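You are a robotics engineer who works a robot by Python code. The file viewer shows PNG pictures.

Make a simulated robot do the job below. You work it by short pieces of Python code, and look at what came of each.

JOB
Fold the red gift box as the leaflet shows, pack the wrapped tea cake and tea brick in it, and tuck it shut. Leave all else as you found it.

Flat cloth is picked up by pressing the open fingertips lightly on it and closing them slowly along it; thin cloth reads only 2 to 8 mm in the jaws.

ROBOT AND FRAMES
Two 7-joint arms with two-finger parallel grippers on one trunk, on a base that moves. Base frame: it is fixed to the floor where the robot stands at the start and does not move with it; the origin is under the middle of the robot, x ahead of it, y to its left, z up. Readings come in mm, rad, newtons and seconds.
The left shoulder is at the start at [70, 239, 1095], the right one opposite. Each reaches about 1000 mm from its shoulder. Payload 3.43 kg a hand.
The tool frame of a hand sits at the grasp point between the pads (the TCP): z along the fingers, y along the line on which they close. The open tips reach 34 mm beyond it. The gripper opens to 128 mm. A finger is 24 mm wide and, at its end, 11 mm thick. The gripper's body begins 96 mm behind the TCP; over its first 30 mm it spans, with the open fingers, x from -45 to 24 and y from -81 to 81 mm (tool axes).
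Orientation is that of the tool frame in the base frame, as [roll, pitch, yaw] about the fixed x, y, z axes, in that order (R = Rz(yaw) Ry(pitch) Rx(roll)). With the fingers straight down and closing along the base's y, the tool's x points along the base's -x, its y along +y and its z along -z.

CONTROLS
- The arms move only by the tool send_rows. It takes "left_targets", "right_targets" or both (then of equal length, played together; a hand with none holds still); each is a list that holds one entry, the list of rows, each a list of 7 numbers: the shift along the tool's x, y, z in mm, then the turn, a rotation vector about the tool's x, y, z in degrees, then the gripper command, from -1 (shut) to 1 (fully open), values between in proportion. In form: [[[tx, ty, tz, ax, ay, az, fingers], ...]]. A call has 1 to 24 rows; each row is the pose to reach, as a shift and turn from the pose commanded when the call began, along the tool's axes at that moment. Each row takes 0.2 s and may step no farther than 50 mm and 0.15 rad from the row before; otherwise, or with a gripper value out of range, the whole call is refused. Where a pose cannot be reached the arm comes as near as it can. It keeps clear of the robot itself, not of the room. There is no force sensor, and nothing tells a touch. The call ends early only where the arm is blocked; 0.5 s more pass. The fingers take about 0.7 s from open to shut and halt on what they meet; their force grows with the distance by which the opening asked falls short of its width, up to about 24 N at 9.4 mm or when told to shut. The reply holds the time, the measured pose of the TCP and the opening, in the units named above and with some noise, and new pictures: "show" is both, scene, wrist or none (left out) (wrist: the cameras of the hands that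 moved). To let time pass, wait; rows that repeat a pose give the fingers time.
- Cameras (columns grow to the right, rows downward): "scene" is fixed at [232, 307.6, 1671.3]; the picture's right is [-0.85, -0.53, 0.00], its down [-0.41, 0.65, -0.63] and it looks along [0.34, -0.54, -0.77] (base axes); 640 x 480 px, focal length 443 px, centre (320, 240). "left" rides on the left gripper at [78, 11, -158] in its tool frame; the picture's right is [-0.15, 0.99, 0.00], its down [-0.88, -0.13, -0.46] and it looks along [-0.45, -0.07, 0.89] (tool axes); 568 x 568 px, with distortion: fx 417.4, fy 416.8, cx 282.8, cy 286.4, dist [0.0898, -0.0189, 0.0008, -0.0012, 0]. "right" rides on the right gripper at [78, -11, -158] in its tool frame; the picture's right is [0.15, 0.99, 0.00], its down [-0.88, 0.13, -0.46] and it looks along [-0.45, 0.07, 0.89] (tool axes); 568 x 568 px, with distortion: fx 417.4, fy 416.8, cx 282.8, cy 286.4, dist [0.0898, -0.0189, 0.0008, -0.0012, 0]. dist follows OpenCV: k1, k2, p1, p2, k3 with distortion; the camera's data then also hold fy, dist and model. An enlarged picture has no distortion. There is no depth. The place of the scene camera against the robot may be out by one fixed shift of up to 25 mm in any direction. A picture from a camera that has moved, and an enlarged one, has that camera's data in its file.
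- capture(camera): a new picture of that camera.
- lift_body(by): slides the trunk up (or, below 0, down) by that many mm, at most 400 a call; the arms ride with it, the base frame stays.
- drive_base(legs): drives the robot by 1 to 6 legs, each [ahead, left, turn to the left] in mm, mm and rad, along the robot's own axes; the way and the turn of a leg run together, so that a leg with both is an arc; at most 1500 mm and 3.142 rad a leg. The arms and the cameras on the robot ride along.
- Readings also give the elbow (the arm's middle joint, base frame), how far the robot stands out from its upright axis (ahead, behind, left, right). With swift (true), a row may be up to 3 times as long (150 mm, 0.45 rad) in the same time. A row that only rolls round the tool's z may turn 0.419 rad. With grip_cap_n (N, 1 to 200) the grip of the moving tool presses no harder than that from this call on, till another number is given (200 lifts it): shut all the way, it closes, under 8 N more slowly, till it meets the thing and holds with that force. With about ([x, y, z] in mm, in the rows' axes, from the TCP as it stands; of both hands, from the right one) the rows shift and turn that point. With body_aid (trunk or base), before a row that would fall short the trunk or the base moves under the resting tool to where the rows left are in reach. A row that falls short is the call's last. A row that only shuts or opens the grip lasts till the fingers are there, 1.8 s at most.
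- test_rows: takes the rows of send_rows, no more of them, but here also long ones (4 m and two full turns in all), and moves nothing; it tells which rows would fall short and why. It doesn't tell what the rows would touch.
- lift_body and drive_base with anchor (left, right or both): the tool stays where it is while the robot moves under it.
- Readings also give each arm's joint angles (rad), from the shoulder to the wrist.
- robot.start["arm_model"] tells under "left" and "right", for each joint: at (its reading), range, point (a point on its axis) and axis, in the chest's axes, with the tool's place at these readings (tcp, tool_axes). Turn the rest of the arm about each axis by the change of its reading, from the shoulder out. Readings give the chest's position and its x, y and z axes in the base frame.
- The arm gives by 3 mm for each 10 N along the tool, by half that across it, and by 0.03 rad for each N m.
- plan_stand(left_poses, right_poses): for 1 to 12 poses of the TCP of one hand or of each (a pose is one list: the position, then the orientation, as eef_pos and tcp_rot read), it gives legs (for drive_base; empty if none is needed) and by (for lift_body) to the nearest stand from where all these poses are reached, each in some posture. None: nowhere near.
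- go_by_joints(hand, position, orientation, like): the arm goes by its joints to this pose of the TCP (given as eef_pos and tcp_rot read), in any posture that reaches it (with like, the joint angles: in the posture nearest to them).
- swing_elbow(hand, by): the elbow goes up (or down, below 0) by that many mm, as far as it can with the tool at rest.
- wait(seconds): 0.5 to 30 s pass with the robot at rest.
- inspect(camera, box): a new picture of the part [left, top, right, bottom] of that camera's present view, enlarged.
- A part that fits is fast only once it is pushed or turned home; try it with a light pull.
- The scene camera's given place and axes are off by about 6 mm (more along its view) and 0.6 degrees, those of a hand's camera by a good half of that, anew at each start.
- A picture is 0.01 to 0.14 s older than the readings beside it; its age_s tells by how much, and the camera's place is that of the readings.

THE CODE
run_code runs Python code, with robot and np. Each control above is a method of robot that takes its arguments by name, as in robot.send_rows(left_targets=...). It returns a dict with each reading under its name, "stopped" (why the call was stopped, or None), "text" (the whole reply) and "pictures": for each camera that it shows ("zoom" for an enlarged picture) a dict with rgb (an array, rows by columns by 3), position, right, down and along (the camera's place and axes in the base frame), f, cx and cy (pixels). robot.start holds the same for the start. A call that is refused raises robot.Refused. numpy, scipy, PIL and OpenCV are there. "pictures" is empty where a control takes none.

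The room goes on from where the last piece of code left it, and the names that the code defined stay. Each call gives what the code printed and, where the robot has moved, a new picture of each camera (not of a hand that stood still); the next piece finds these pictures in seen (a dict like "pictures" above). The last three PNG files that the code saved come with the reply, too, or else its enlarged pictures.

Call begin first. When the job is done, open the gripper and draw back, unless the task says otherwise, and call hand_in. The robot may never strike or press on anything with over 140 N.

Request:
begin()

```text
The code runs in /workdir/runs/start0.
t: 0.0
left_eef_pos: [521.5, -24.2, 991.9]
left_tcp_rot: [3.14, -0.002, -3.141]
left_opening: 128.0
left_joint angles: [1.679, 0.23, -1.337, 1.787, -1.412, 1.798, -1.553]
left_elbow: [492.1, 307.2, 1147.6]
right_eef_pos: [80.0, -690.3, 1003.0]
right_tcp_rot: [3.139, 0.0, -3.142]
right_opening: 128.1
right_joint angles: [2.009, 0.62, 1.192, 2.005, 1.206, 1.524, 0.459]
right_elbow: [365.8, -512.6, 1243.5]
trunk travel left (down, up): [-575.0, 365.0]
robot x, y, heading: [-2.9, -1.2, 0.001]
stands out: [585.0, 299.0, 368.0, 772.0]
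chest position: [5.5, -1.6, 1093.9]
chest axes: [[1.0, 0.0, -0.0034], [0.0, 1.0, 0.0019], [0.0034, -0.0019, 1.0]]
at 0 s; pictures: scene, right, left
```

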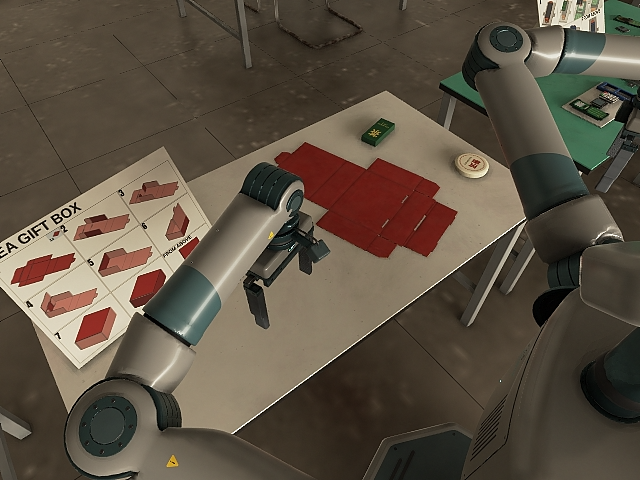

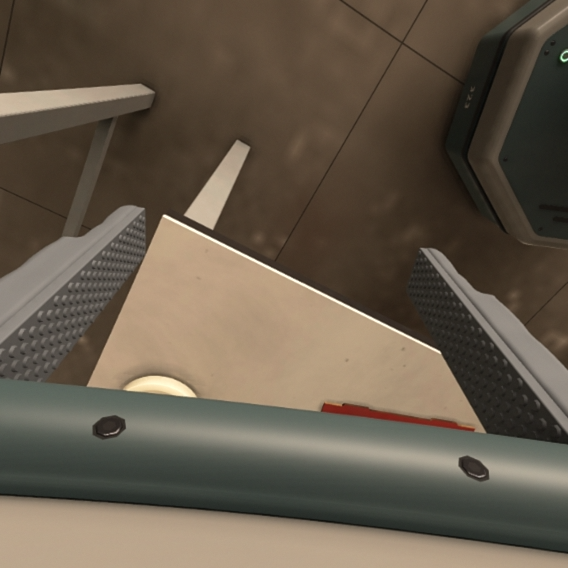

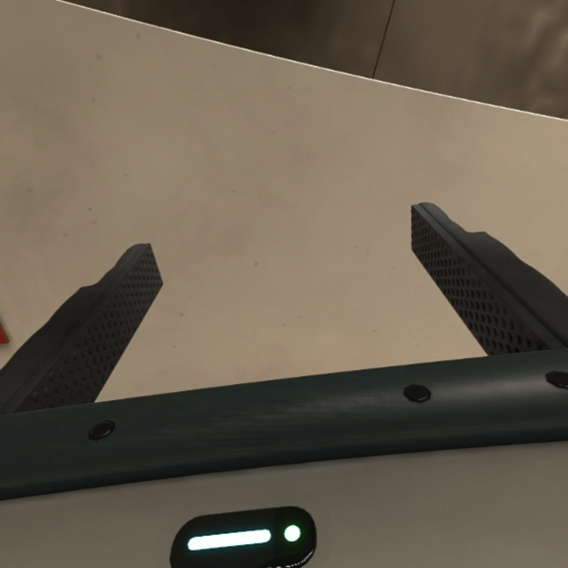

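```python
import json
print({k:v for k,v in robot.start.items() if k not in('pictures',)})
from PIL import Image
def sv(r,name,cam='zoom'):
    Image.fromarray(r['pictures'][cam]['rgb']).save(name)
r=robot.inspect(camera='scene',box=[0,140,220,375]); sv(r,'a.png')
r=robot.inspect(camera='scene',box=[260,100,500,280]); sv(r,'b.png')
print({k:v for k,v in r['pictures']['zoom'].items() if k!='rgb'}, r['pictures']['zoom']['rgb'].shape)
```

```text
{'stopped': None, 'text': 't: 0.0\nleft_eef_pos: [521.5, -24.2, 991.9]\nleft_tcp_rot: [3.14, -0.002, -3.141]\nleft_opening: 128.0\nleft_joint angles: [1.679, 0.23, -1.337, 1.787, -1.412, 1.798, -1.553]\nleft_elbow: [492.1, 307.2, 1147.6]\nright_eef_pos: [80.0, -690.3, 1003.0]\nright_tcp_rot: [3.139, 0.0, -3.142]\nright_opening: 128.1\nright_joint angles: [2.009, 0.62, 1.192, 2.005, 1.206, 1.524, 0.459]\nright_elbow: [365.8, -512.6, 1243.5]\ntrunk travel left (down, up): [-575.0, 365.0]\nrobot x, y, heading: [-2.9, -1.2, 0.001]\nstands out: [585.0, 299.0, 368.0, 772.0]\nchest position: [5.5, -1.6, 1093.9]\nchest axes: [[1.0, 0.0, -0.0034], [0.0, 1.0, 0.0019], [0.0034, -0.0019, 1.0]]', 't': 0.0, 'left_eef_pos': [521.5, -24.2, 991.9], 'left_tcp_rot': [3.14, -0.002, -3.141], 'left_opening': 128.0, 'left_joint angles': [1.679, 0.23, -1.337, 1.787, -1.412, 1.798, -1.553], 'left_elbow': [492.1, 307.2, 1147.6], 'right_eef_pos': [80.0, -690.3, 1003.0], 'right_tcp_rot': [3.139, 0.0, -3.142], 'right_opening': 128.1, 'right_joint angles': [2.009, 0.62, 1.192, 2.005, 1.206, 1.524, 0.459], 'right_elbow': [365.8, -512.6, 1243.5], 'trunk travel left (down, up)': [-575.0, 365.0], 'robot x, y, heading': [-2.9, -1.2, 0.001], 'stands out': [585.0, 299.0, 368.0, 772.0], 'chest position': [5.5, -1.6, 1093.9], 'chest axes': [[1.0, 0.0, -0.0034], [0.0, 1.0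, 0.0019], [0.0034, -0.0019, 1.0]], 'arm_model': {'left': {'at': [1.67883, 0.22986, -1.33692, 1.78704, -1.41127, 1.79769, -1.55422], 'range': [[-1.15192, 2.96706], [-0.40143, 2.56563], [-2.56563, 2.56563], [0.03491, 2.51327], [-2.86234, 2.86234], [-2.00713, 2.00713], [-3.00197, 3.00197]], 'point': [[66.2, 165.4, 0.3], [66.2, 241.5, 0.1], [190.6, 270.8, 14.0], [487.1, 308.3, 54.7], [517.4, 204.1, 84.5], [513.4, -18.7, 136.6], [513.7, -18.9, 81.6]], 'axis': [[0.0, -1.0, 0.0019], [-0.1112, 0.0019, 0.9938], [-0.9676, -0.2281, -0.1078], [0.1607, -0.2275, -0.9604], [0.0177, 0.9736, -0.2277], [0.9998, -0.0168, 0.0059], [-0.0058, 0.003, 1.0]], 'slides': [False, False, False, False, False, False, False], 'tcp': [514.8, -19.4, -99.4], 'tool_axes': [[-1.0, 0.0001, -0.0058], [0.0002, 1.0, -0.0029], [0.0058, -0.003, -1.0]]}, 'right': {'at': [2.00852, 0.61924, 1.19276, 2.00556, 1.20655, 1.52297, 0.45832], 'range': [[-1.15192, 2.96706], [-0.40143, 2.56563], [-2.56563, 2.56563], [0.03491, 2.51327], [-2.86234, 2.86234], [-2.00713, 2.00713], [-3.00197, 3.00197]], 'point': [[66.2, -161.2, 0.9], [66.2, -237.4, 1.0], [160.9, -311.9, 45.9], [360.6, -510.4, 153.9], [277.1, -585.6, 160.1], [72.2, -686.8, 148.2], [72.5, -687.0, 93.2]], 'axis': [[0.0, -1.0, 0.0019], [0.4269, -0.0017, -0.9043], [0.7364, -0.5797, 0.3488], [0.2031, -0.3023, -0.9313], [-0.8954, -0.4422, -0.0518], [0.4425, -0.8967, 0.0052], [0.0059, -0.0028, -1.0]], 'slides': [False, False, False, False, False, False, False], 'tcp': [73.6, -687.5, -87.8], 'tool_axes': [[-1.0, -0.0001, -0.0059], [-0.0001, 1.0, -0.0028], [0.0059, -0.0028, -1.0]]}}}
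{'position': array([ 232. ,  307.6, 1671.3]), 'right': array([-0.846 , -0.5333,  0.    ]), 'down': array([-0.4122,  0.6539, -0.6345]), 'along': array([ 0.3384, -0.5368, -0.7729]), 'f': 1181.6, 'cx': 160.0, 'cy': 373.3, 'age_s': 0.039} (480, 640, 3)
at 0 s; pictures: a.png, b.png
```

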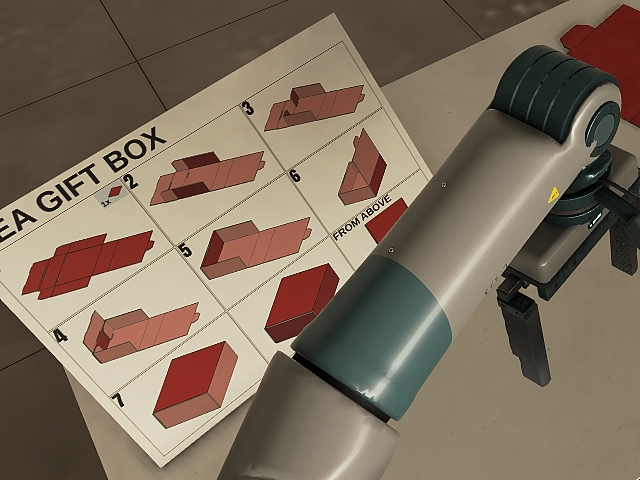

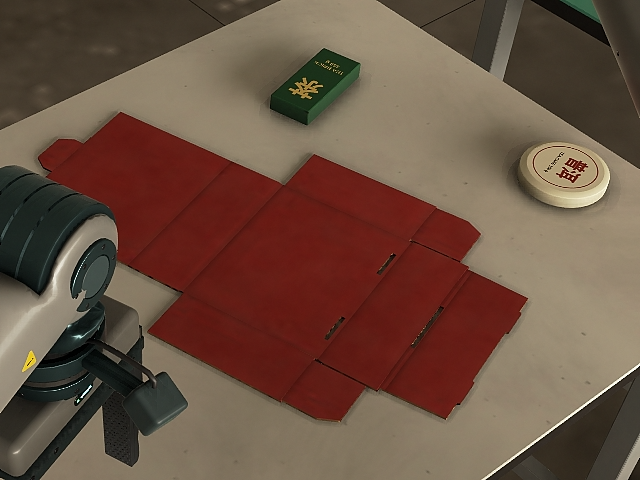

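```python
import numpy as np, cv2
from scipy.spatial.transform import Rotation as Rot
np.set_printoptions(precision=1,suppress=True,linewidth=150)
r=robot.inspect(camera='scene',box=[0,190,110,300]); sv(r,'a.png')
r=robot.inspect(camera='scene',box=[70,160,200,280]); sv(r,'b.png')
r=robot.inspect(camera='scene',box=[20,260,170,370]); sv(r,'c.png')
```

```text
at 0 s; pictures: a.png, b.png, c.png
```

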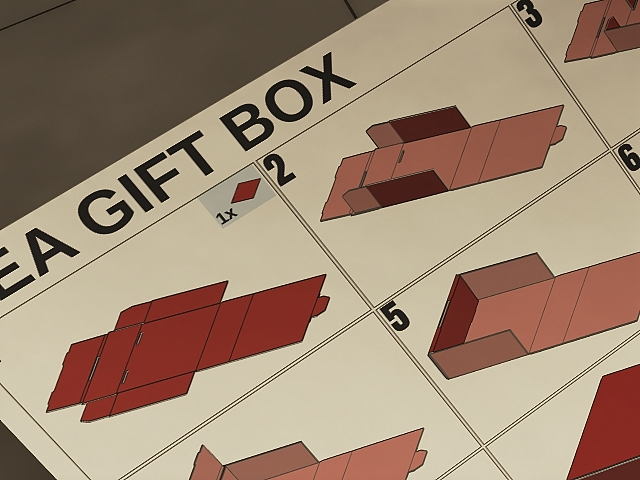

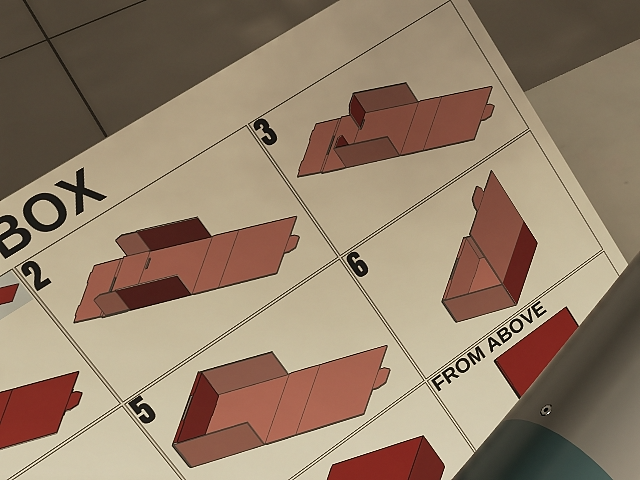

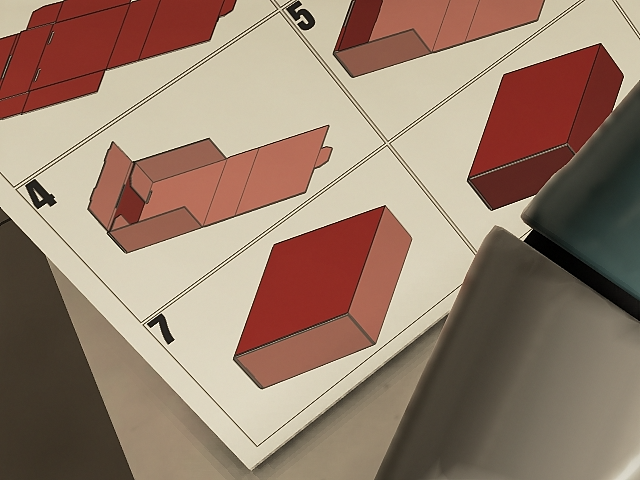

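```python
open('/workdir/h.py','w').write('''
import numpy as np, cv2
from PIL import Image
from scipy.spatial.transform import Rotation as Rot
def unit(v):
    v=np.asarray(v,float); return v/np.linalg.norm(v)
def Kd(p):
    K=np.array([[p['f'],0,p['cx']],[0,p.get('fy',p['f']),p['cy']],[0,0,1.]])
    d=np.array(p.get('dist',[0,0,0,0,0]),float)
    return K,d
def camR(p):
    M=np.array([p['right'],p['down'],p['along']],float).T
    u,s,vt=np.linalg.svd(M); return u@vt
def ray(p,uv):
    K,d=Kd(p)
    n=cv2.undistortPoints(np.array([[uv]],float),K,d)[0,0]
    return np.array(p['position'],float), unit(camR(p)@np.array([n[0],n[1],1.]))
def onz(p,uv,z):
    o,d=ray(p,uv); return o+d*(z-o[2])/d[2]
def onplane(p,uv,p0,n):
    o,d=ray(p,uv); return o+d*np.dot(np.array(p0)-o,n)/np.dot(d,n)
def proj(p,X):
    K,d=Kd(p); X=np.atleast_2d(np.array(X,float))
    Y=(X-np.array(p['position']))@camR(p)
    return cv2.projectPoints(Y,np.zeros(3),np.zeros(3),K,d)[0][:,0]
def tri(obs):
    A=np.zeros((3,3));b=np.zeros(3);rs=[]
    for p,uv in obs:
        o,d=ray(p,uv);M=np.eye(3)-np.outer(d,d);A+=M;b+=M@o;rs.append((o,M))
    X=np.linalg.solve(A,b)
    return X,[round(float(np.linalg.norm(M@(X-o))),1) for o,M in rs]
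def save(p,name,s=1):
    im=Image.fromarray(p['rgb'] if isinstance(p,dict) else p)
    if s!=1: im=im.resize((int(im.width*s),int(im.height*s)),Image.LANCZOS)
    im.save(name)
''')
exec(open('/workdir/h.py').read())
S0=robot.start['pictures']
for k,p in S0.items(): print(k,{a:b for a,b in p.items() if a!='rgb'})
# table corner
print(tri([(S0['scene'],(527,219)),(S0['right'],(164,215))]))
print(tri([(S0['scene'],(457,211)),(S0['right'],(324,404))]))
```

```text
scene {'position': array([ 232. ,  307.6, 1671.3]), 'right': array([-0.8, -0.5,  0. ]), 'down': array([-0.4,  0.7, -0.6]), 'along': array([ 0.3, -0.5, -0.8]), 'f': 443.1, 'cx': 320.0, 'cy': 240.0, 'age_s': 0.039}
right {'position': array([   3.5, -703.1, 1161.8]), 'right': array([-0.1,  1. ,  0. ]), 'down': array([0.9, 0.1, 0.5]), 'along': array([ 0.4,  0.1, -0.9]), 'f': 417.4, 'cx': 282.8, 'cy': 286.4, 'fy': 416.8, 'dist': array([ 0.1, -0. ,  0. , -0. ,  0. ]), 'model': 'radial', 'age_s': 0.048}
left {'position': array([ 443. ,  -11.8, 1149.9]), 'right': array([ 0.1,  1. , -0. ]), 'down': array([ 0.9, -0.1,  0.5]), 'along': array([ 0.5, -0.1, -0.9]), 'f': 417.4, 'cx': 282.8, 'cy': 286.4, 'fy': 416.8, 'dist': array([ 0.1, -0. ,  0. , -0. ,  0. ]), 'model': 'radial', 'age_s': 0.049}
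(array([ 182.7, -826.9,  641.8]), [2.9, 2.9])
(array([ 355.7, -602.5,  772.6]), [4.7, 4.7])
at 0 s; pictures: none, as the robot has not moved
```

```python
sc=S0['scene']
for n,uv in dict(lidc1=(305,142),tab=(277,158),innerR=(458,211),innerL=(427,257),sideL_back=(316,225),sideR_back=(378,158),brick=(378,130),cake=(472,165),tblcorner=(386,91),tf=(233,433),tf2=(527,219),leafb=(79,369),leafb2=(215,230)).items():
    print(n,onz(sc,uv,760))
open('/workdir/m.py','w').write('''
CMD={}; GR={'left':1.0,'right':1.0}; LAST={}
def rpy2R(r): return Rot.from_euler('xyz',r).as_matrix()
def R2rpy(R): return Rot.from_matrix(R).as_euler('xyz')
def meas(h,r=None):
    r=r or LAST['r']; return np.array(r[h+'_eef_pos'],float),rpy2R(r[h+'_tcp_rot'])
def sync(h=None,r=None):
    for k in ([h] if h else ['left','right']): CMD[k]=meas(k,r)
def g_of(mm): return float(np.clip(mm/64.-1,-1,1))
def Rtool(z,y):
    z=unit(z); y=np.array(y,float); y=unit(y-z*np.dot(y,z)); return np.array([np.cross(y,z),y,z]).T
def Rzx(z,x):
    z=unit(z); x=np.array(x,float); x=unit(x-z*np.dot(x,z)); return np.array([x,np.cross(z,x),z]).T
def rot(ax,deg): return Rot.from_rotvec(unit(ax)*np.radians(deg)).as_matrix()
def interp(p0,R0,g0,p1,R1,g1,step,astep,n=None):
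    rv=Rot.from_matrix(R0.T@R1).as_rotvec()
    if n is None: n=max(1,int(np.ceil(np.linalg.norm(p1-p0)/step-1e-9)),int(np.ceil(np.linalg.norm(rv)/astep-1e-9)))
    return [(p0+(p1-p0)*i/n,R0@Rot.from_rotvec(rv*i/n).as_matrix(),g0+(g1-g0)*i/n) for i in range(1,n+1)]
def path(h,wps,step=35,astep=0.12):
    p,R=CMD[h]; g=GR[h]; out=[]
    for w in wps:
        w=list(w)+[None]*(3-len(w))
        p1=p if w[0] is None else np.array(w[0],float); R1=R if w[1] is None else w[1]; g1=g if w[2] is None else g_of(w[2])
        out+=interp(p,R,g,p1,R1,g1,step,astep); p,R,g=p1,R1,g1
    return out
def rows_of(h,seq):
    p0,R0=CMD[h]
    return [[*map(float,R0.T@(p-p0)),*map(float,np.degrees(Rot.from_matrix(R0.T@R).as_rotvec())),float(np.clip(g,-1,1))] for p,R,g in seq]
def report(hs):
    r=LAST['r']
    for h in hs:
        p,R=meas(h); 
        print(h,'at',p,'err',p-CMD[h][0],'rot err',np.degrees(Rot.from_matrix(R@CMD[h][1].T).as_rotvec()),'open',r[h+'_opening'])
def play(seqs,quiet=False,**kw):
    n=max(len(s) for s in seqs.values())
    seqs={h:list(s)+[s[-1]]*(n-len(s)) for h,s in seqs.items()}
    for i in range(0,n,24):
        a={h+'_targets':[rows_of(h,s[i:i+24])] for h,s in seqs.items()}
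        r=robot.send_rows(**a,**kw); LAST['r']=r
        for h,s in seqs.items():
            e=s[i:i+24][-1]; CMD[h]=(e[0].copy(),e[1].copy()); GR[h]=e[2]
        if r['stopped']:
            print('STOPPED',r['stopped']); print(r['text']); report(seqs.keys())
            for h in seqs: sync(h)
            raise RuntimeError('stopped')
    if not quiet: report(seqs.keys())
    return r
def mv(h,*wps,step=35,astep=0.12,quiet=False,**kw):
    return play({h:path(h,wps,step,astep)},quiet,**kw)
def grip(h,mm,n=3,**kw):
    p,R=CMD[h]; return play({h:[(p,R,g_of(mm))]*n},**kw)
def test(h,*wps):
    seq=[]; p,R=CMD[h]
    for w in wps:
        p=p if w[0] is None else np.array(w[0],float); R=R if len(w)<2 or w[1] is None else w[1]; seq.append((p,R,GR[h]))
    r=robot.test_rows(**{h+'_targets':[rows_of(h,seq)]}); return r['text']
def gj(h,p,R,like=None):
    kw={} if like is None else dict(like=list(map(float,like)))
    r=robot.go_by_joints(hand=h,position=list(map(float,p)),orientation=list(map(float,R2rpy(R))),**kw); LAST['r']=r
    if r['stopped']: print('STOPPED',r['stopped'],r['text']); sync(h)
    else: CMD[h]=(np.array(p,float),R.copy())
    report([h]); return r
def cap(c):
    r=robot.capture(camera=c); return r['pictures'][c]
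def zoom(c,box,name=None):
    r=robot.inspect(camera=c,box=[int(round(b)) for b in box]); p=r['pictures']['zoom']
    if name: save(p,name)
    return p
''')
exec(open('/workdir/m.py').read())
LAST['r']=robot.start; sync()
print(robot.capture(camera='scene').keys())
```

```text
lidc1 [ 892. -648.  760.]
tab [ 922.6 -534.9  760. ]
innerR [ 358.9 -621.5  760. ]
innerL [ 367.2 -424.5  760. ]
sideL_back [ 668.5 -364.4  760. ]
sideR_back [ 654.5 -703.9  760. ]
brick [ 720.6 -831.   760. ]
cake [ 393.5 -829.4  760. ]
tblcorner [  803.6 -1054.    760. ]
tf [514.2 179.7 760. ]
tf2 [ 186.3 -694.5  760. ]
leafb [877.7 254.  760. ]
leafb2 [ 890.5 -203.1  760. ]
dict_keys(['stopped', 'text', 'taken', 'pictures'])
at 0 s; pictures: none, as the robot has not moved
```

```python
RD=Rtool([0,0,-1],[0,1,0]); print(RD)
print(test('right',([400,-540,1040],RD)))
mv('right',([400,-540,1040],RD))
A1=cap('right')
```

```text
[[-1.  0.  0.]
 [ 0.  1.  0.]
 [ 0.  0. -1.]]
every row is in reach
right at [ 399.4 -539.9 1041.3] err [-0.6  0.1  1.3] rot err [ 0.1 -0.  -0. ] open 128.1
at 4 s; pictures: scene, right
```

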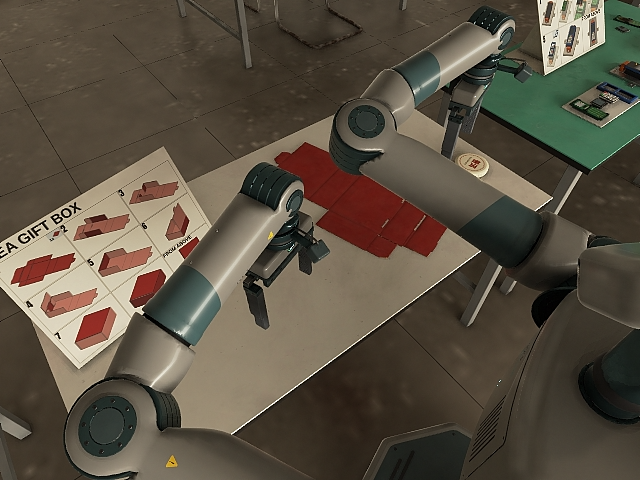

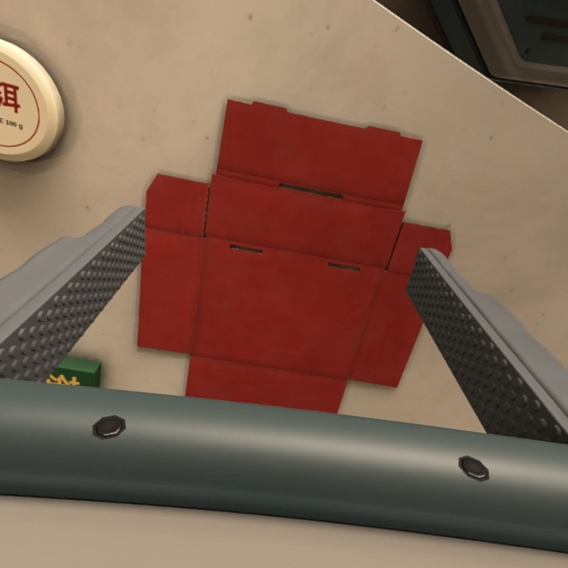

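```python
mv('right',([560,-520,1040],RD))
A2=cap('right')
mv('right',([700,-560,1040],RD))
A3=cap('right')
mv('right',([520,-740,1040],RD))
A4=cap('right')
save(A2,'a.png',1.5);save(A3,'b.png',1.5);save(A4,'c.png',1.5)
```

```text
right at [ 558.6 -520.2 1038.1] err [-1.4 -0.2 -1.9] rot err [-0.   0.3 -0. ] open 128.1
right at [ 699.6 -559.8 1041.8] err [-0.4  0.2  1.8] rot err [-0.   0.3 -0. ] open 128.1
right at [ 522.4 -740.1 1041.2] err [ 2.4 -0.1  1.2] rot err [ 0.   0.1 -0. ] open 128.1
at 9 s; pictures: scene, right, a.png, b.png, c.png
```

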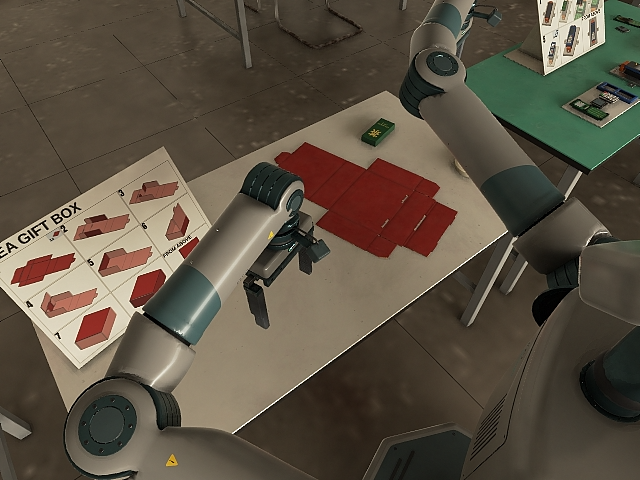

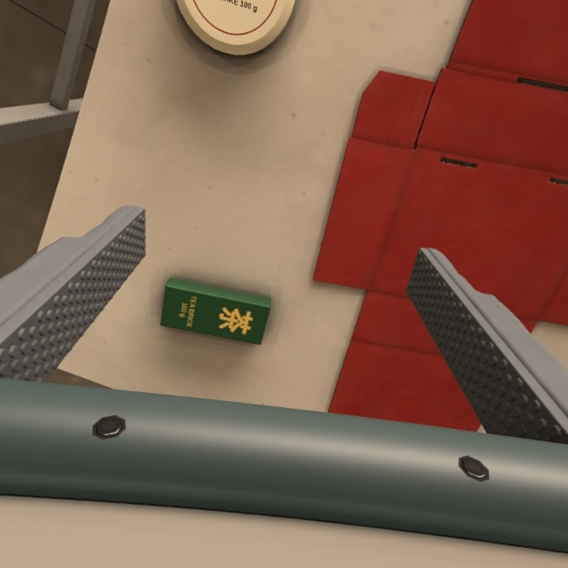

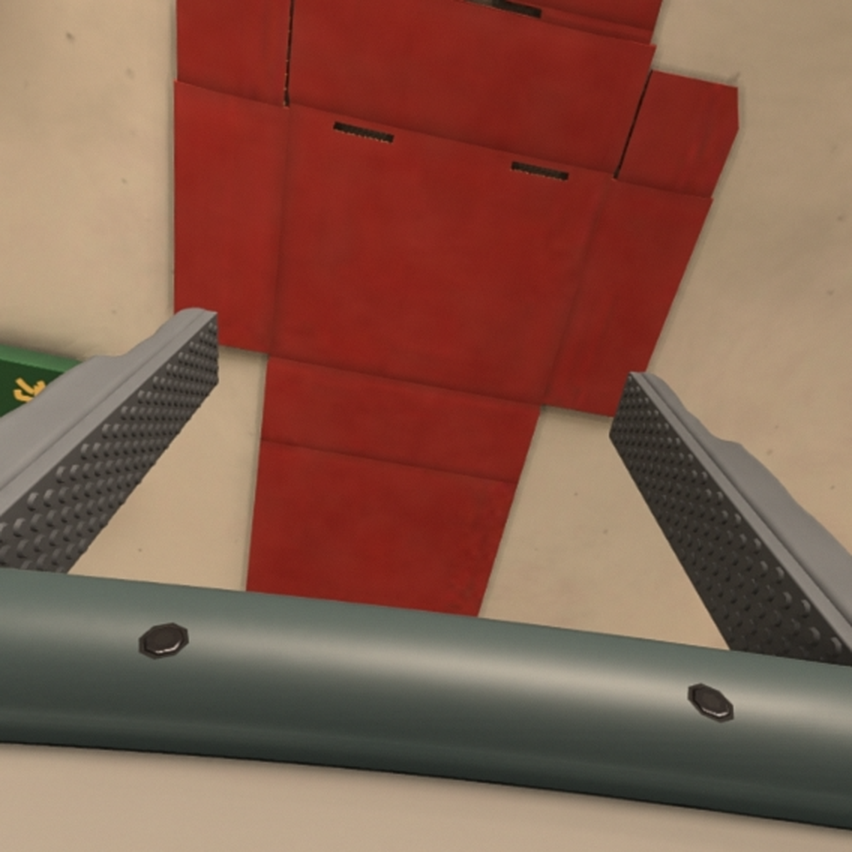

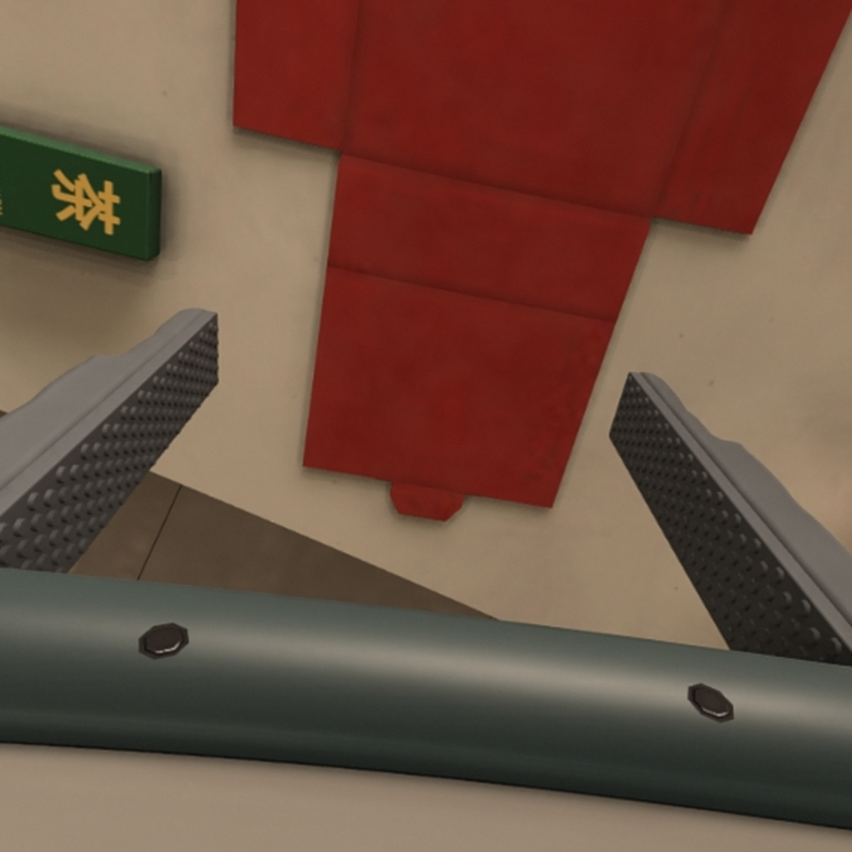

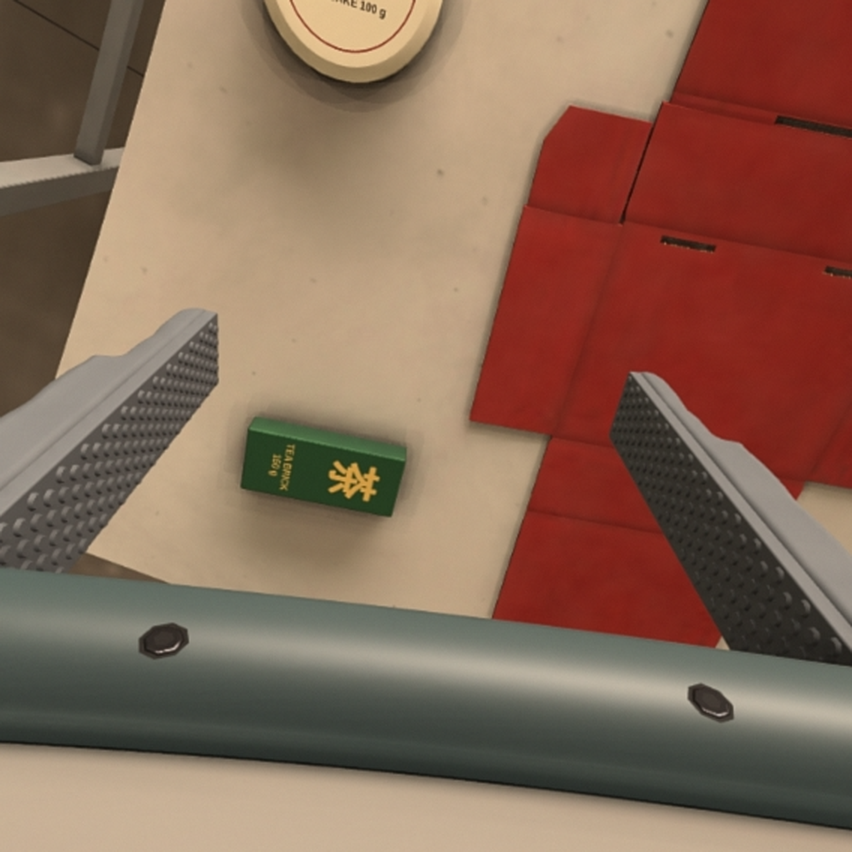

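```python
def s(u,v): return ((u+.5)/1.5-.5,(v+.5)/1.5-.5)
print(tri([(A1,(138,346)),(A3,s(233,126)),(A4,s(470,420))]))
print(tri([(A1,(398,387)),(A3,s(751,234))]))
print(tri([(A1,(205,237)),(A2,s(286,106)),(A4,s(622,224))]))
print(tri([(A1,(387,270)),(A2,s(615,179))]))
print(tri([(A1,(191,354)),(A2,s(268,354)),(A3,s(340,152)),(A4,s(550,436))]))
def ortho(p,z,x0,x1,y0,y1,k=1.0):
    # image: up=+x, left=+y
    xs=np.arange(x1,x0,-1/k); ys=np.arange(y1,y0,-1/k)
    X,Y=np.meshgrid(xs,ys,indexing='ij')
    uv=proj(p,np.c_[X.ravel(),Y.ravel(),np.full(X.size,z)]).reshape(*X.shape,2).astype(np.float32)
    return cv2.remap(p['rgb'],uv[...,0],uv[...,1],cv2.INTER_CUBIC)
```

```text
(array([ 650.7, -685.7,  763.2]), [1.1, 0.8, 1.0])
(array([ 665.6, -347.4,  764.9]), [0.5, 0.5])
(array([ 494.2, -613.3,  763.5]), [1.3, 1.3, 0.4])
(array([ 504.9, -404.2,  759.9]), [1.6, 1.6])
(array([ 654.7, -620.9,  762.8]), [1.5, 1.2, 0.9, 1.7])
at 9 s; pictures: none, as the robot has not moved
```

```python
def grid(im,x1,y1,k,st=50):
    im=im.copy()
    for x in range(int(x1//st*st),int(x1-im.shape[0]/k),-st):
        v=int(round((x1-x)*k)); cv2.line(im,(0,v),(12,v),(0,255,255),1); cv2.putText(im,str(x),(14,v+4),0,.4,(0,255,255),1)
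    for y in range(int(y1//st*st),int(y1-im.shape[1]/k),-st):
        u=int(round((y1-y)*k)); cv2.line(im,(u,0),(u,12),(0,255,255),1); cv2.putText(im,str(y),(u-15,24),0,.4,(0,255,255),1)
    return im
def br(im,g=1.6): return np.clip(im.astype(float)*g,0,255).astype(np.uint8)
save(grid(br(ortho(A1,763,330,730,-720,-320,2.5)),730,-320,2.5),'a.png')
save(grid(br(ortho(A3,763,580,980,-720,-320,2.5)),980,-320,2.5),'b.png')
```

```text
at 9 s; pictures: a.png, b.png
```

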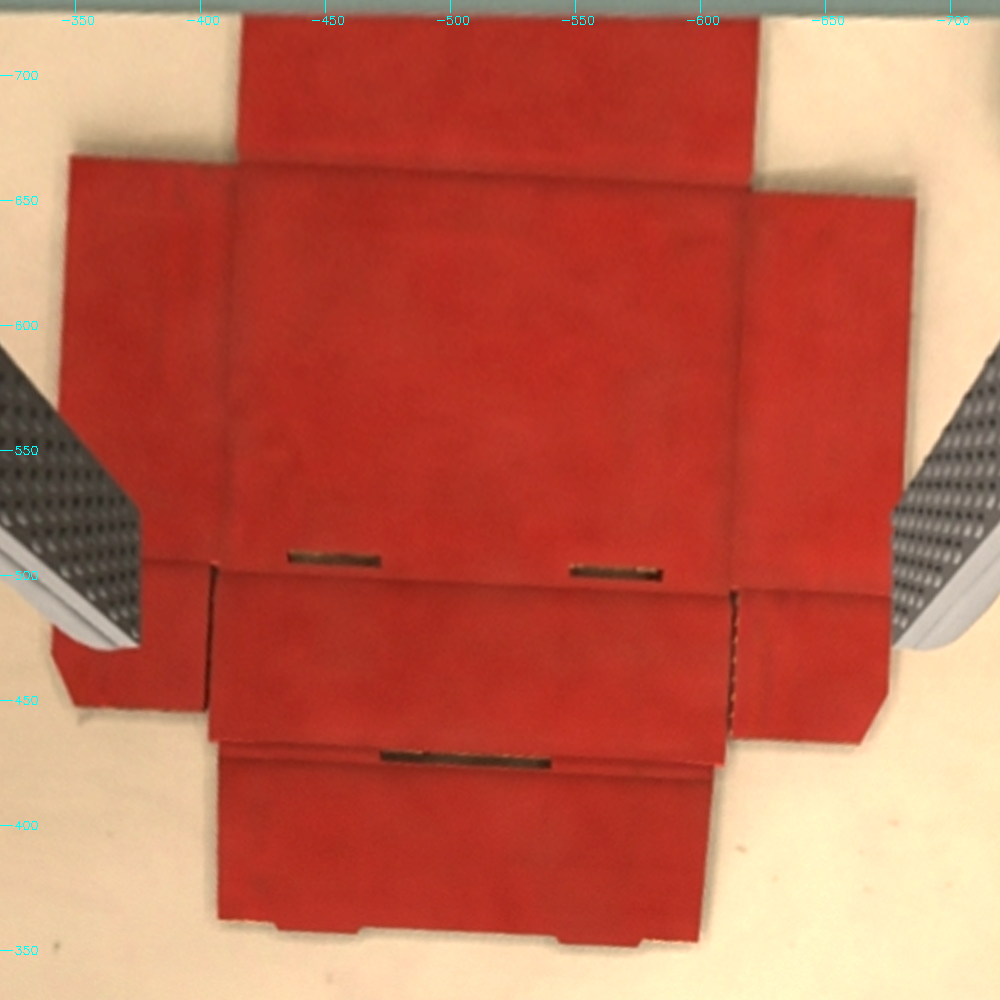

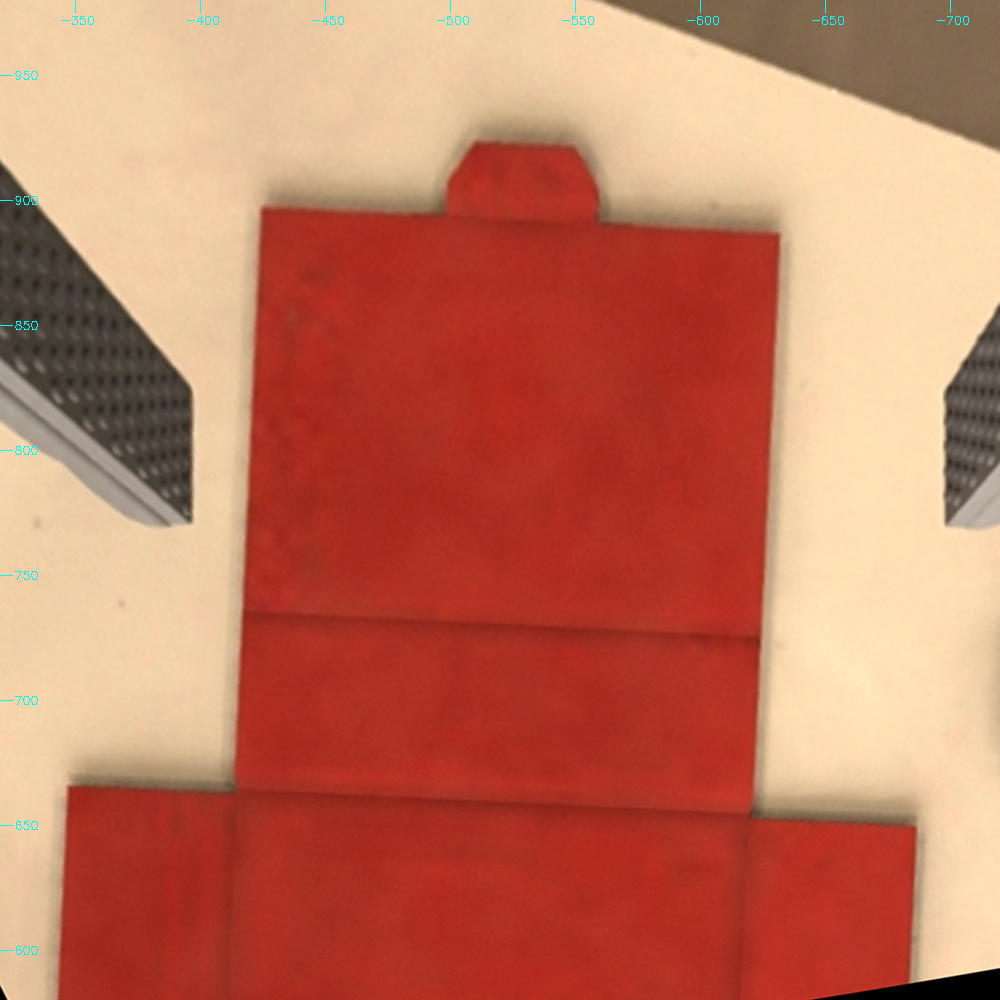

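```python
sc2=seen['scene']
print('leg foot',onz(sc,(467,324),0),onz(S0['right'],(243,143),0))
print('green leg foot',onz(sc,(504,292),0),onz(S0['right'],(150,97),0))
print('corner',onz(S0['right'],(164,215),761),'edge',onz(S0['right'],(440,352),761),onz(S0['left'],(60,0),761),onz(S0['left'],(567,120),761))
print('far corner',onz(A4,(57,368),761),'far edge',onz(A3,s(150,470),761),onz(A3,s(500,620),761))
for uv in [(447,148),(487,35),(510,235),(567,250)]:
    print([onz(S0['right'],uv,z) for z in (100,250)])
for uv in [(363,478),(383,438),(450,421),(472,437)]:
    print([onz(sc,uv,z) for z in (100,250,350)])
print('left table edge',onz(sc,(35,325),761),onz(sc,(68,410),761))
print('leaflet', onz(sc,(79,369),761),onz(sc,(170,290),761))
print('green corner',onz(sc2,(590,170),761),onz(sc2,(440,84),761))
```

```text
leg foot [ 193.8 -795.8    0. ] [ 182.7 -780.6    0. ]
green leg foot [  111.1 -1036.5     0. ] [  111.6 -1018.5     0. ]
corner [ 143.8 -799.6  761. ] edge [ 262.8 -480.8  761. ] [ 377.7 -169.9  761. ] [519. 218. 761.]
far corner [ 823.7 -986.9  761. ] far edge [ 908.8 -750.6  761. ] [1025.8 -442.   761. ]
[array([ 110.6, -286.8,  100. ]), array([  95.4, -345.6,  250. ])]
[array([-117.3, -281.5,  100. ]), array([-100.3, -341.1,  250. ])]
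[array([300.4, -53.6, 100. ]), array([ 258.4, -145.4,  250. ])]
[array([320.8, 106.5, 100. ]), array([276. ,  -7.9, 250. ])]
[array([281.2, -27.2, 100. ]), array([276.5,   4.7, 250. ]), array([273.4,  26.1, 350. ])]
[array([ 282.4, -169. ,  100. ]), array([ 277.6, -123.5,  250. ]), array([274.4, -93.1, 350. ])]
[array([ 113. , -341.1,  100. ]), array([ 124.3, -279.2,  250. ]), array([ 131.9, -237.9,  350. ])]
[array([  30.8, -331.3,  100. ]), array([  50. , -270.3,  250. ]), array([  62.8, -229.7,  350. ])]
left table edge [1049.5  238.1  761. ] [824.3 323.2 761. ]
leaflet [876.9 254.  761. ] [855.3   3.1 761. ]
green corner [  80.4 -998.3  761. ] [  653.4 -1202.1   761. ]
at 9 s; pictures: none, as the robot has not moved
```

```python
def lookR(along,up=(0,0,1),h='left',flip=False):
    # tool rotation so that camera looks along 'along' ; picture-up close to 'up'
    sg=1 if h=='left' else -1
    C=np.array([[-0.15*sg,0.99,0],[-0.88,-0.13*sg,-0.46],[-0.45,-0.07*sg,0.89]]).T
    u,_,vt=np.linalg.svd(C); C=u@vt
    a=unit(along); d=-np.array(up,float); d=unit(d-a*np.dot(d,a)); rgt=np.cross(d,a)
    return np.array([rgt,d,a]).T@C.T
def campose(h,c,target,up=(0,0,1)):
    R=lookR(np.array(target,float)-np.array(c,float),up,h)
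    return np.array(c,float)-R@np.array([78,11 if h=='left' else -11,-158.]),R
p,R=campose('left',[400,200,1080],[900,60,860],up=(0,0,-1)); print(p,R)
print(test('left',(p,R)))
```

```text
[ 555.9  157.3 1009.1] [[-0.8  0.2  0.6]
 [ 0.1  1.  -0.2]
 [-0.6 -0.1 -0.8]]
every row is in reach
at 9 s; pictures: scene
```

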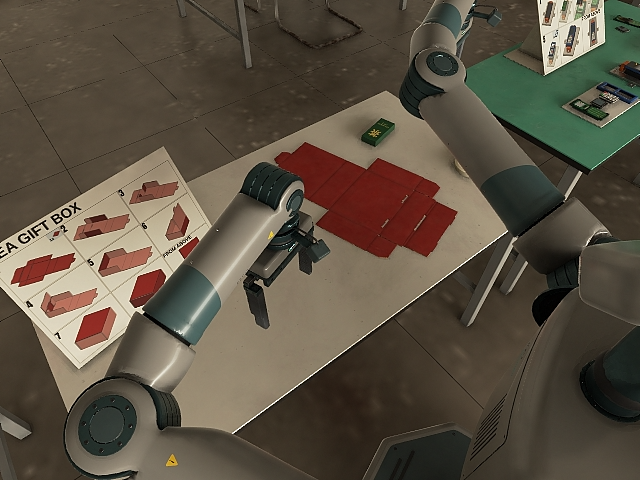

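```python
mv('left',(p,R))
L1=cap('left'); save(np.ascontiguousarray(L1['rgb'][::-1,::-1]),'a.png',1.5)
```

```text
left at [ 557.5  158.6 1010.7] err [1.6 1.3 1.6] rot err [ 0.1 -0.  -0. ] open 128.0
at 11 s; pictures: scene, left, a.png
```

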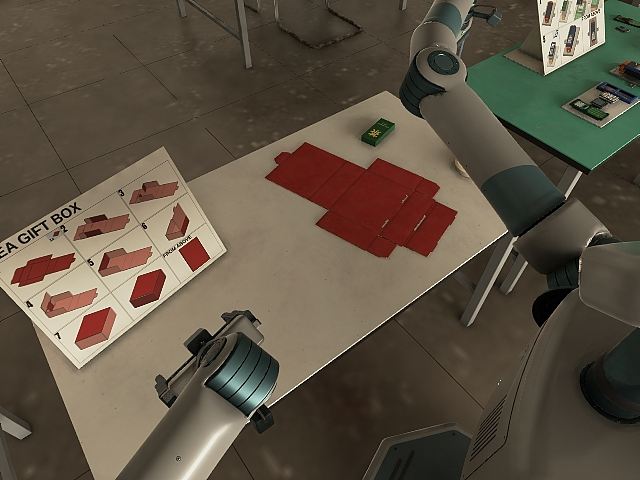

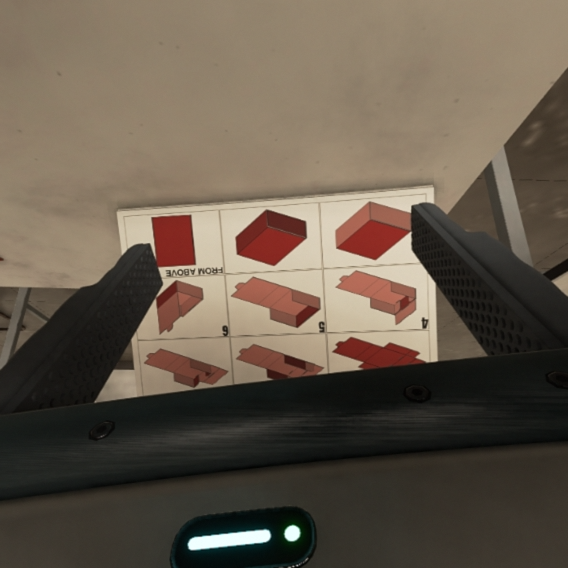

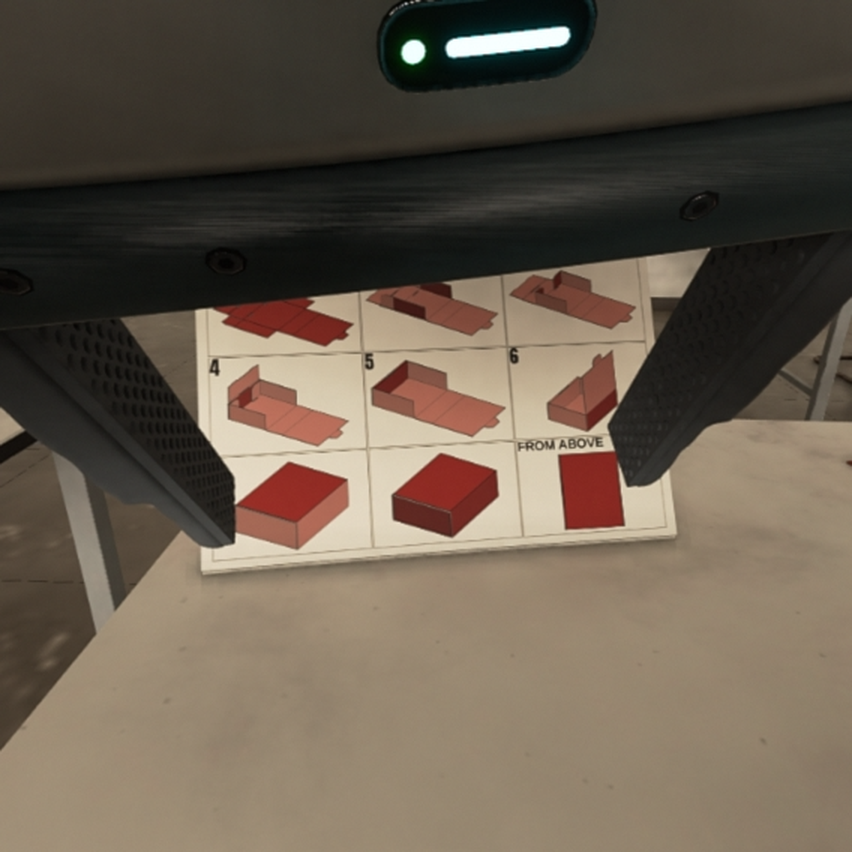

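```python
for n,b in (('a',[320,255,430,345]),('b',[140,265,330,345]),('c',[135,320,335,400])):
    z=zoom('left',b); save(np.ascontiguousarray(z['rgb'][::-1,::-1]),n+'.png',1.5)
```

```text
at 11 s; pictures: a.png, b.png, c.png
```

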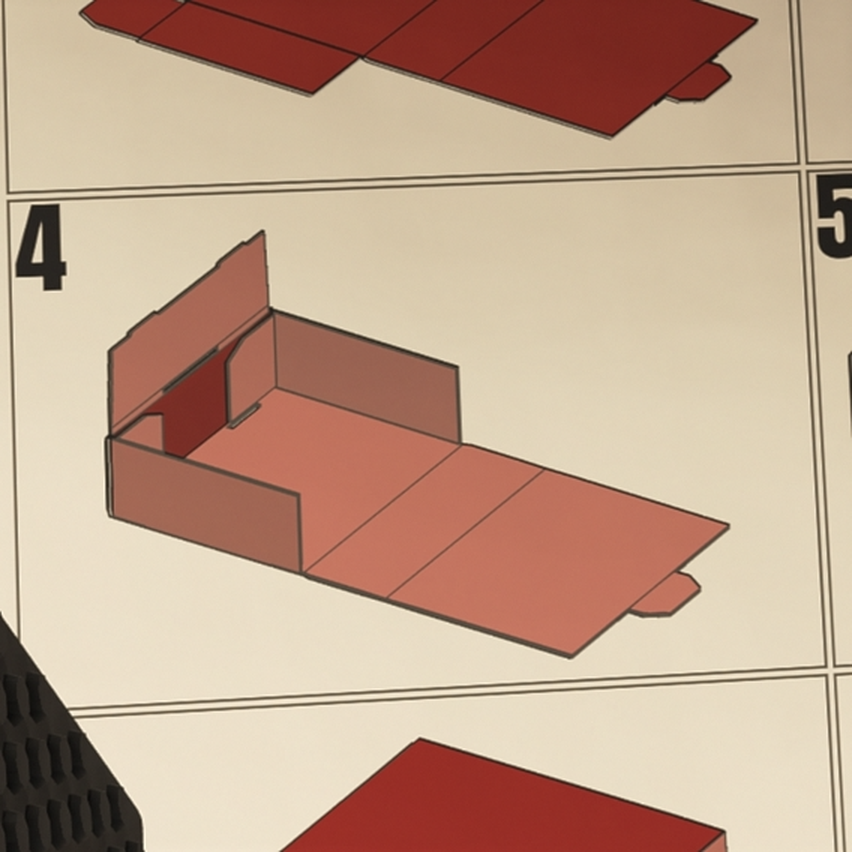

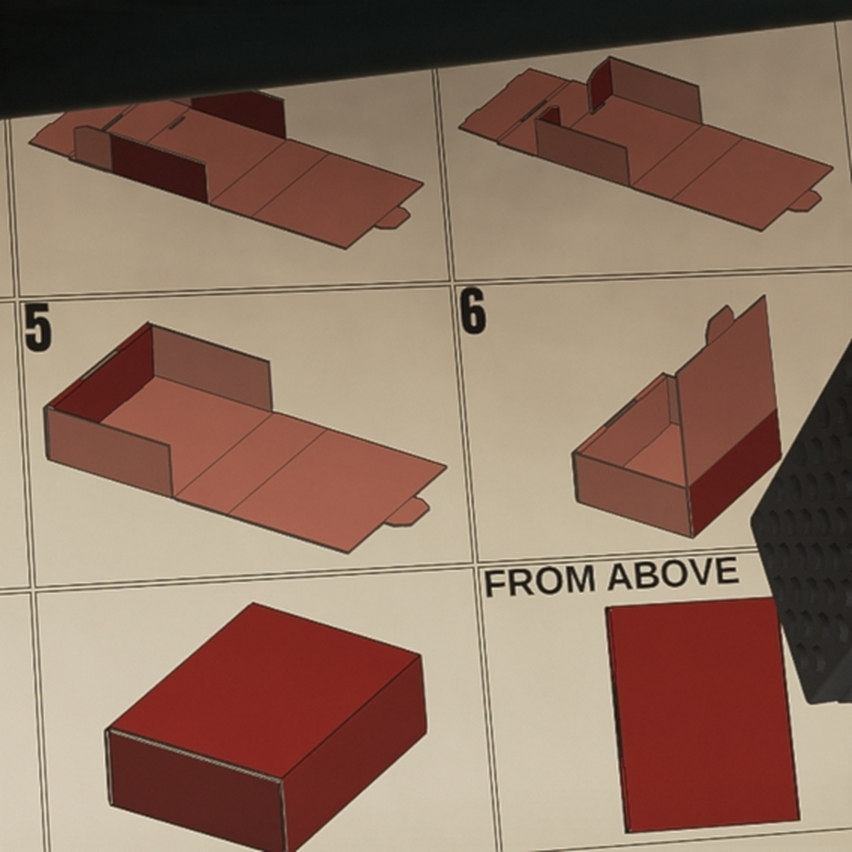

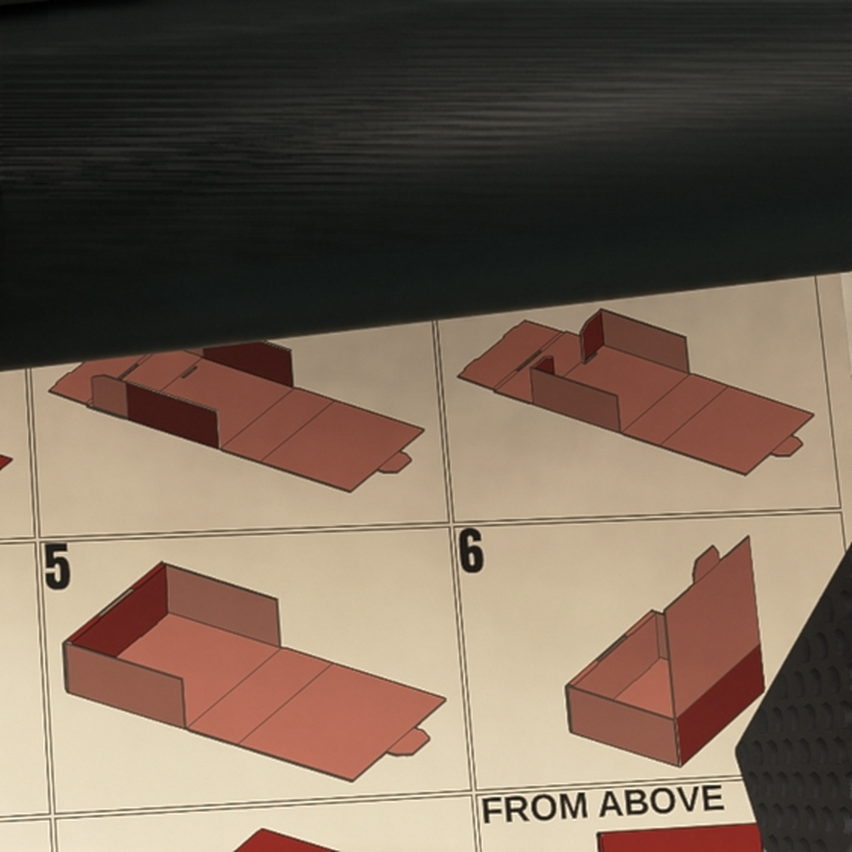

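```python
play({'left':path('left',[([480,200,1040],RD)]),'right':path('right',[([480,-260,1040],RD)])})
print(LAST['r']['text'])
r=robot.drive_base(legs=[[-30,-250,-0.05]]); LAST['r']=r; print(r['text']); sync()
```

```text
left at [ 480.1  202.2 1039.7] err [ 0.1  2.2 -0.3] rot err [-0.1 -0.5 -0.3] open 128.0
right at [ 485.7 -338.2 1041.7] err [  5.7 -78.2   1.7] rot err [-0.1  0.1 -0. ] open 128.1
t: 16.4
left_eef_pos: [480.1, 202.2, 1039.7]
left_tcp_rot: [-3.139, 0.008, 3.137]
left_opening: 128.0
left_joint angles: [1.85, 0.775, -1.379, 2.098, -1.204, 1.791, -1.765]
left_elbow: [384.3, 517.5, 1191.8]
right_eef_pos: [485.7, -338.2, 1041.7]
right_tcp_rot: [-3.14, -0.001, 3.141]
right_opening: 128.1
right_joint angles: [2.688, -0.283, 2.557, 2.046, 0.599, 0.929, 2.299]
right_elbow: [275.3, -135.7, 1457.0]
right hand out of reach, approached as far as the arm can: row 12 (row 12: the arm would meet the robot's body; short by 10.0 mm and 0.0 rad)
left joints allow a turn about the tool's z of: [1.222, -5.236]
right joints allow a turn about the tool's z of: [0.0, -5.236]
trunk travel left (down, up): [-575.0, 365.0]
robot x, y, heading: [-2.9, -1.2, 0.001]
stands out: [546.0, 299.0, 592.0, 419.0]
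chest position: [3.5, 0.8, 1096.5]
chest axes: [[1.0, 0.0, -0.0036], [0.0, 1.0, -0.0006], [0.0036, 0.0006, 1.0]]
t: 18.7
left_eef_pos: [453.3, -71.8, 1040.2]
left_tcp_rot: [-3.141, 0.0, 3.093]
left_opening: 128.0
left_joint angles: [1.85, 0.773, -1.382, 2.094, -1.201, 1.792, -1.756]
left_elbow: [375.5, 249.4, 1193.4]
right_eef_pos: [431.0, -612.7, 1042.5]
right_tcp_rot: [-3.141, 0.001, 3.089]
right_opening: 128.1
right_joint angles: [2.688, -0.283, 2.555, 2.046, 0.597, 0.929, 2.299]
right_elbow: [233.7, -399.8, 1458.3]
trunk travel left (down, up): [-575.0, 365.0]
robot x, y, heading: [-33.7, -251.0, -0.051]
stands out: [546.0, 299.0, 590.0, 420.0]
chest position: [-32.8, -249.3, 1094.2]
chest axes: [[0.9987, -0.0512, -0.0034], [0.0512, 0.9987, -0.0001], [0.0034, -0.0001, 1.0]]
at 19 s; pictures: scene, right, left
```

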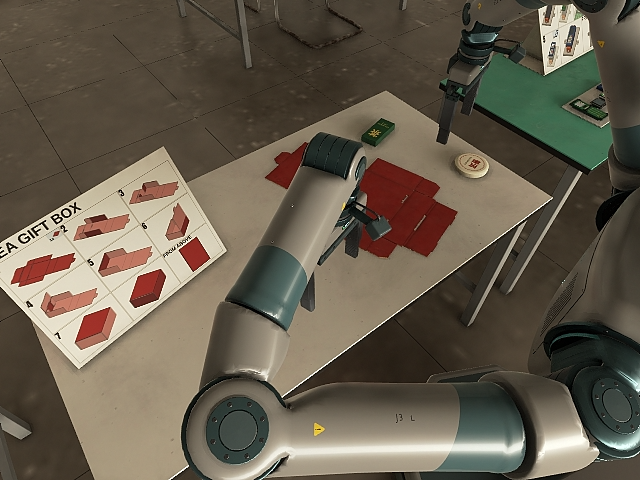

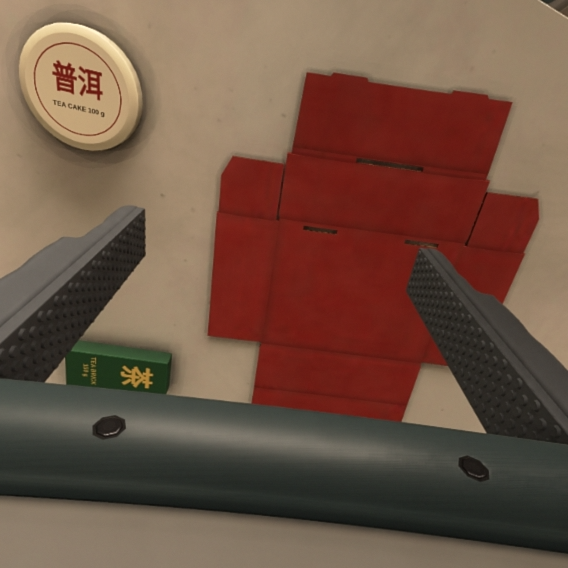

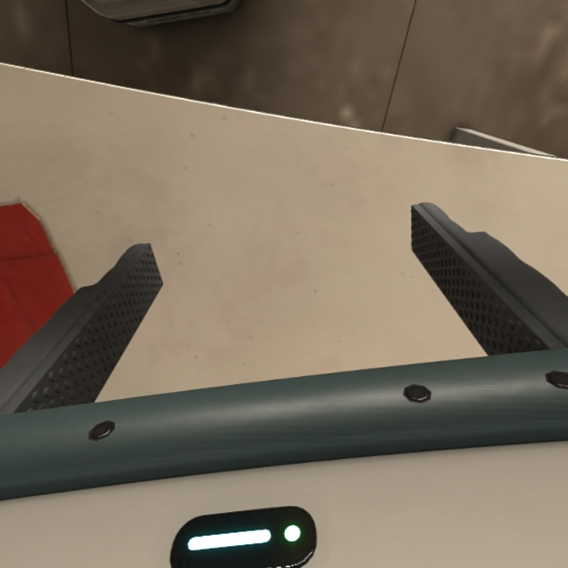

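```python
src=open('/workdir/m.py').read()
src=src.replace("if r['stopped']:\n            print('STOPPED',r['stopped']); print(r['text'])","if r['stopped'] or 'out of reach' in r['text'] or 'short by' in r['text']:\n            print('STOPPED',r['stopped']); print(r['text'])")
src=src.replace("CMD={}; GR={'left':1.0,'right':1.0}; LAST={}","")
open('/workdir/m.py','w').write(src); exec(src)
p,R=CMD['right']
r=gj('right',p+[0,20,0],R,like=[1.85,0.775,1.379,2.098,1.204,1.791,1.765]); print(r['right_joint angles'],r['right_elbow'])
r=robot.drive_base(legs=[[0,-210,0]]); LAST['r']=r; print(r['text']); sync()
```

```text
Traceback (most recent call last):
  File "code14", line 7, in <module>
    r=gj('right',p+[0,20,0],R,like=[1.85,0.775,1.379,2.098,1.204,1.791,1.765]); print(r['right_joint angles'],r['right_elbow'])
Refused: it found no way there; nothing moved
at 19 s; pictures: scene
```

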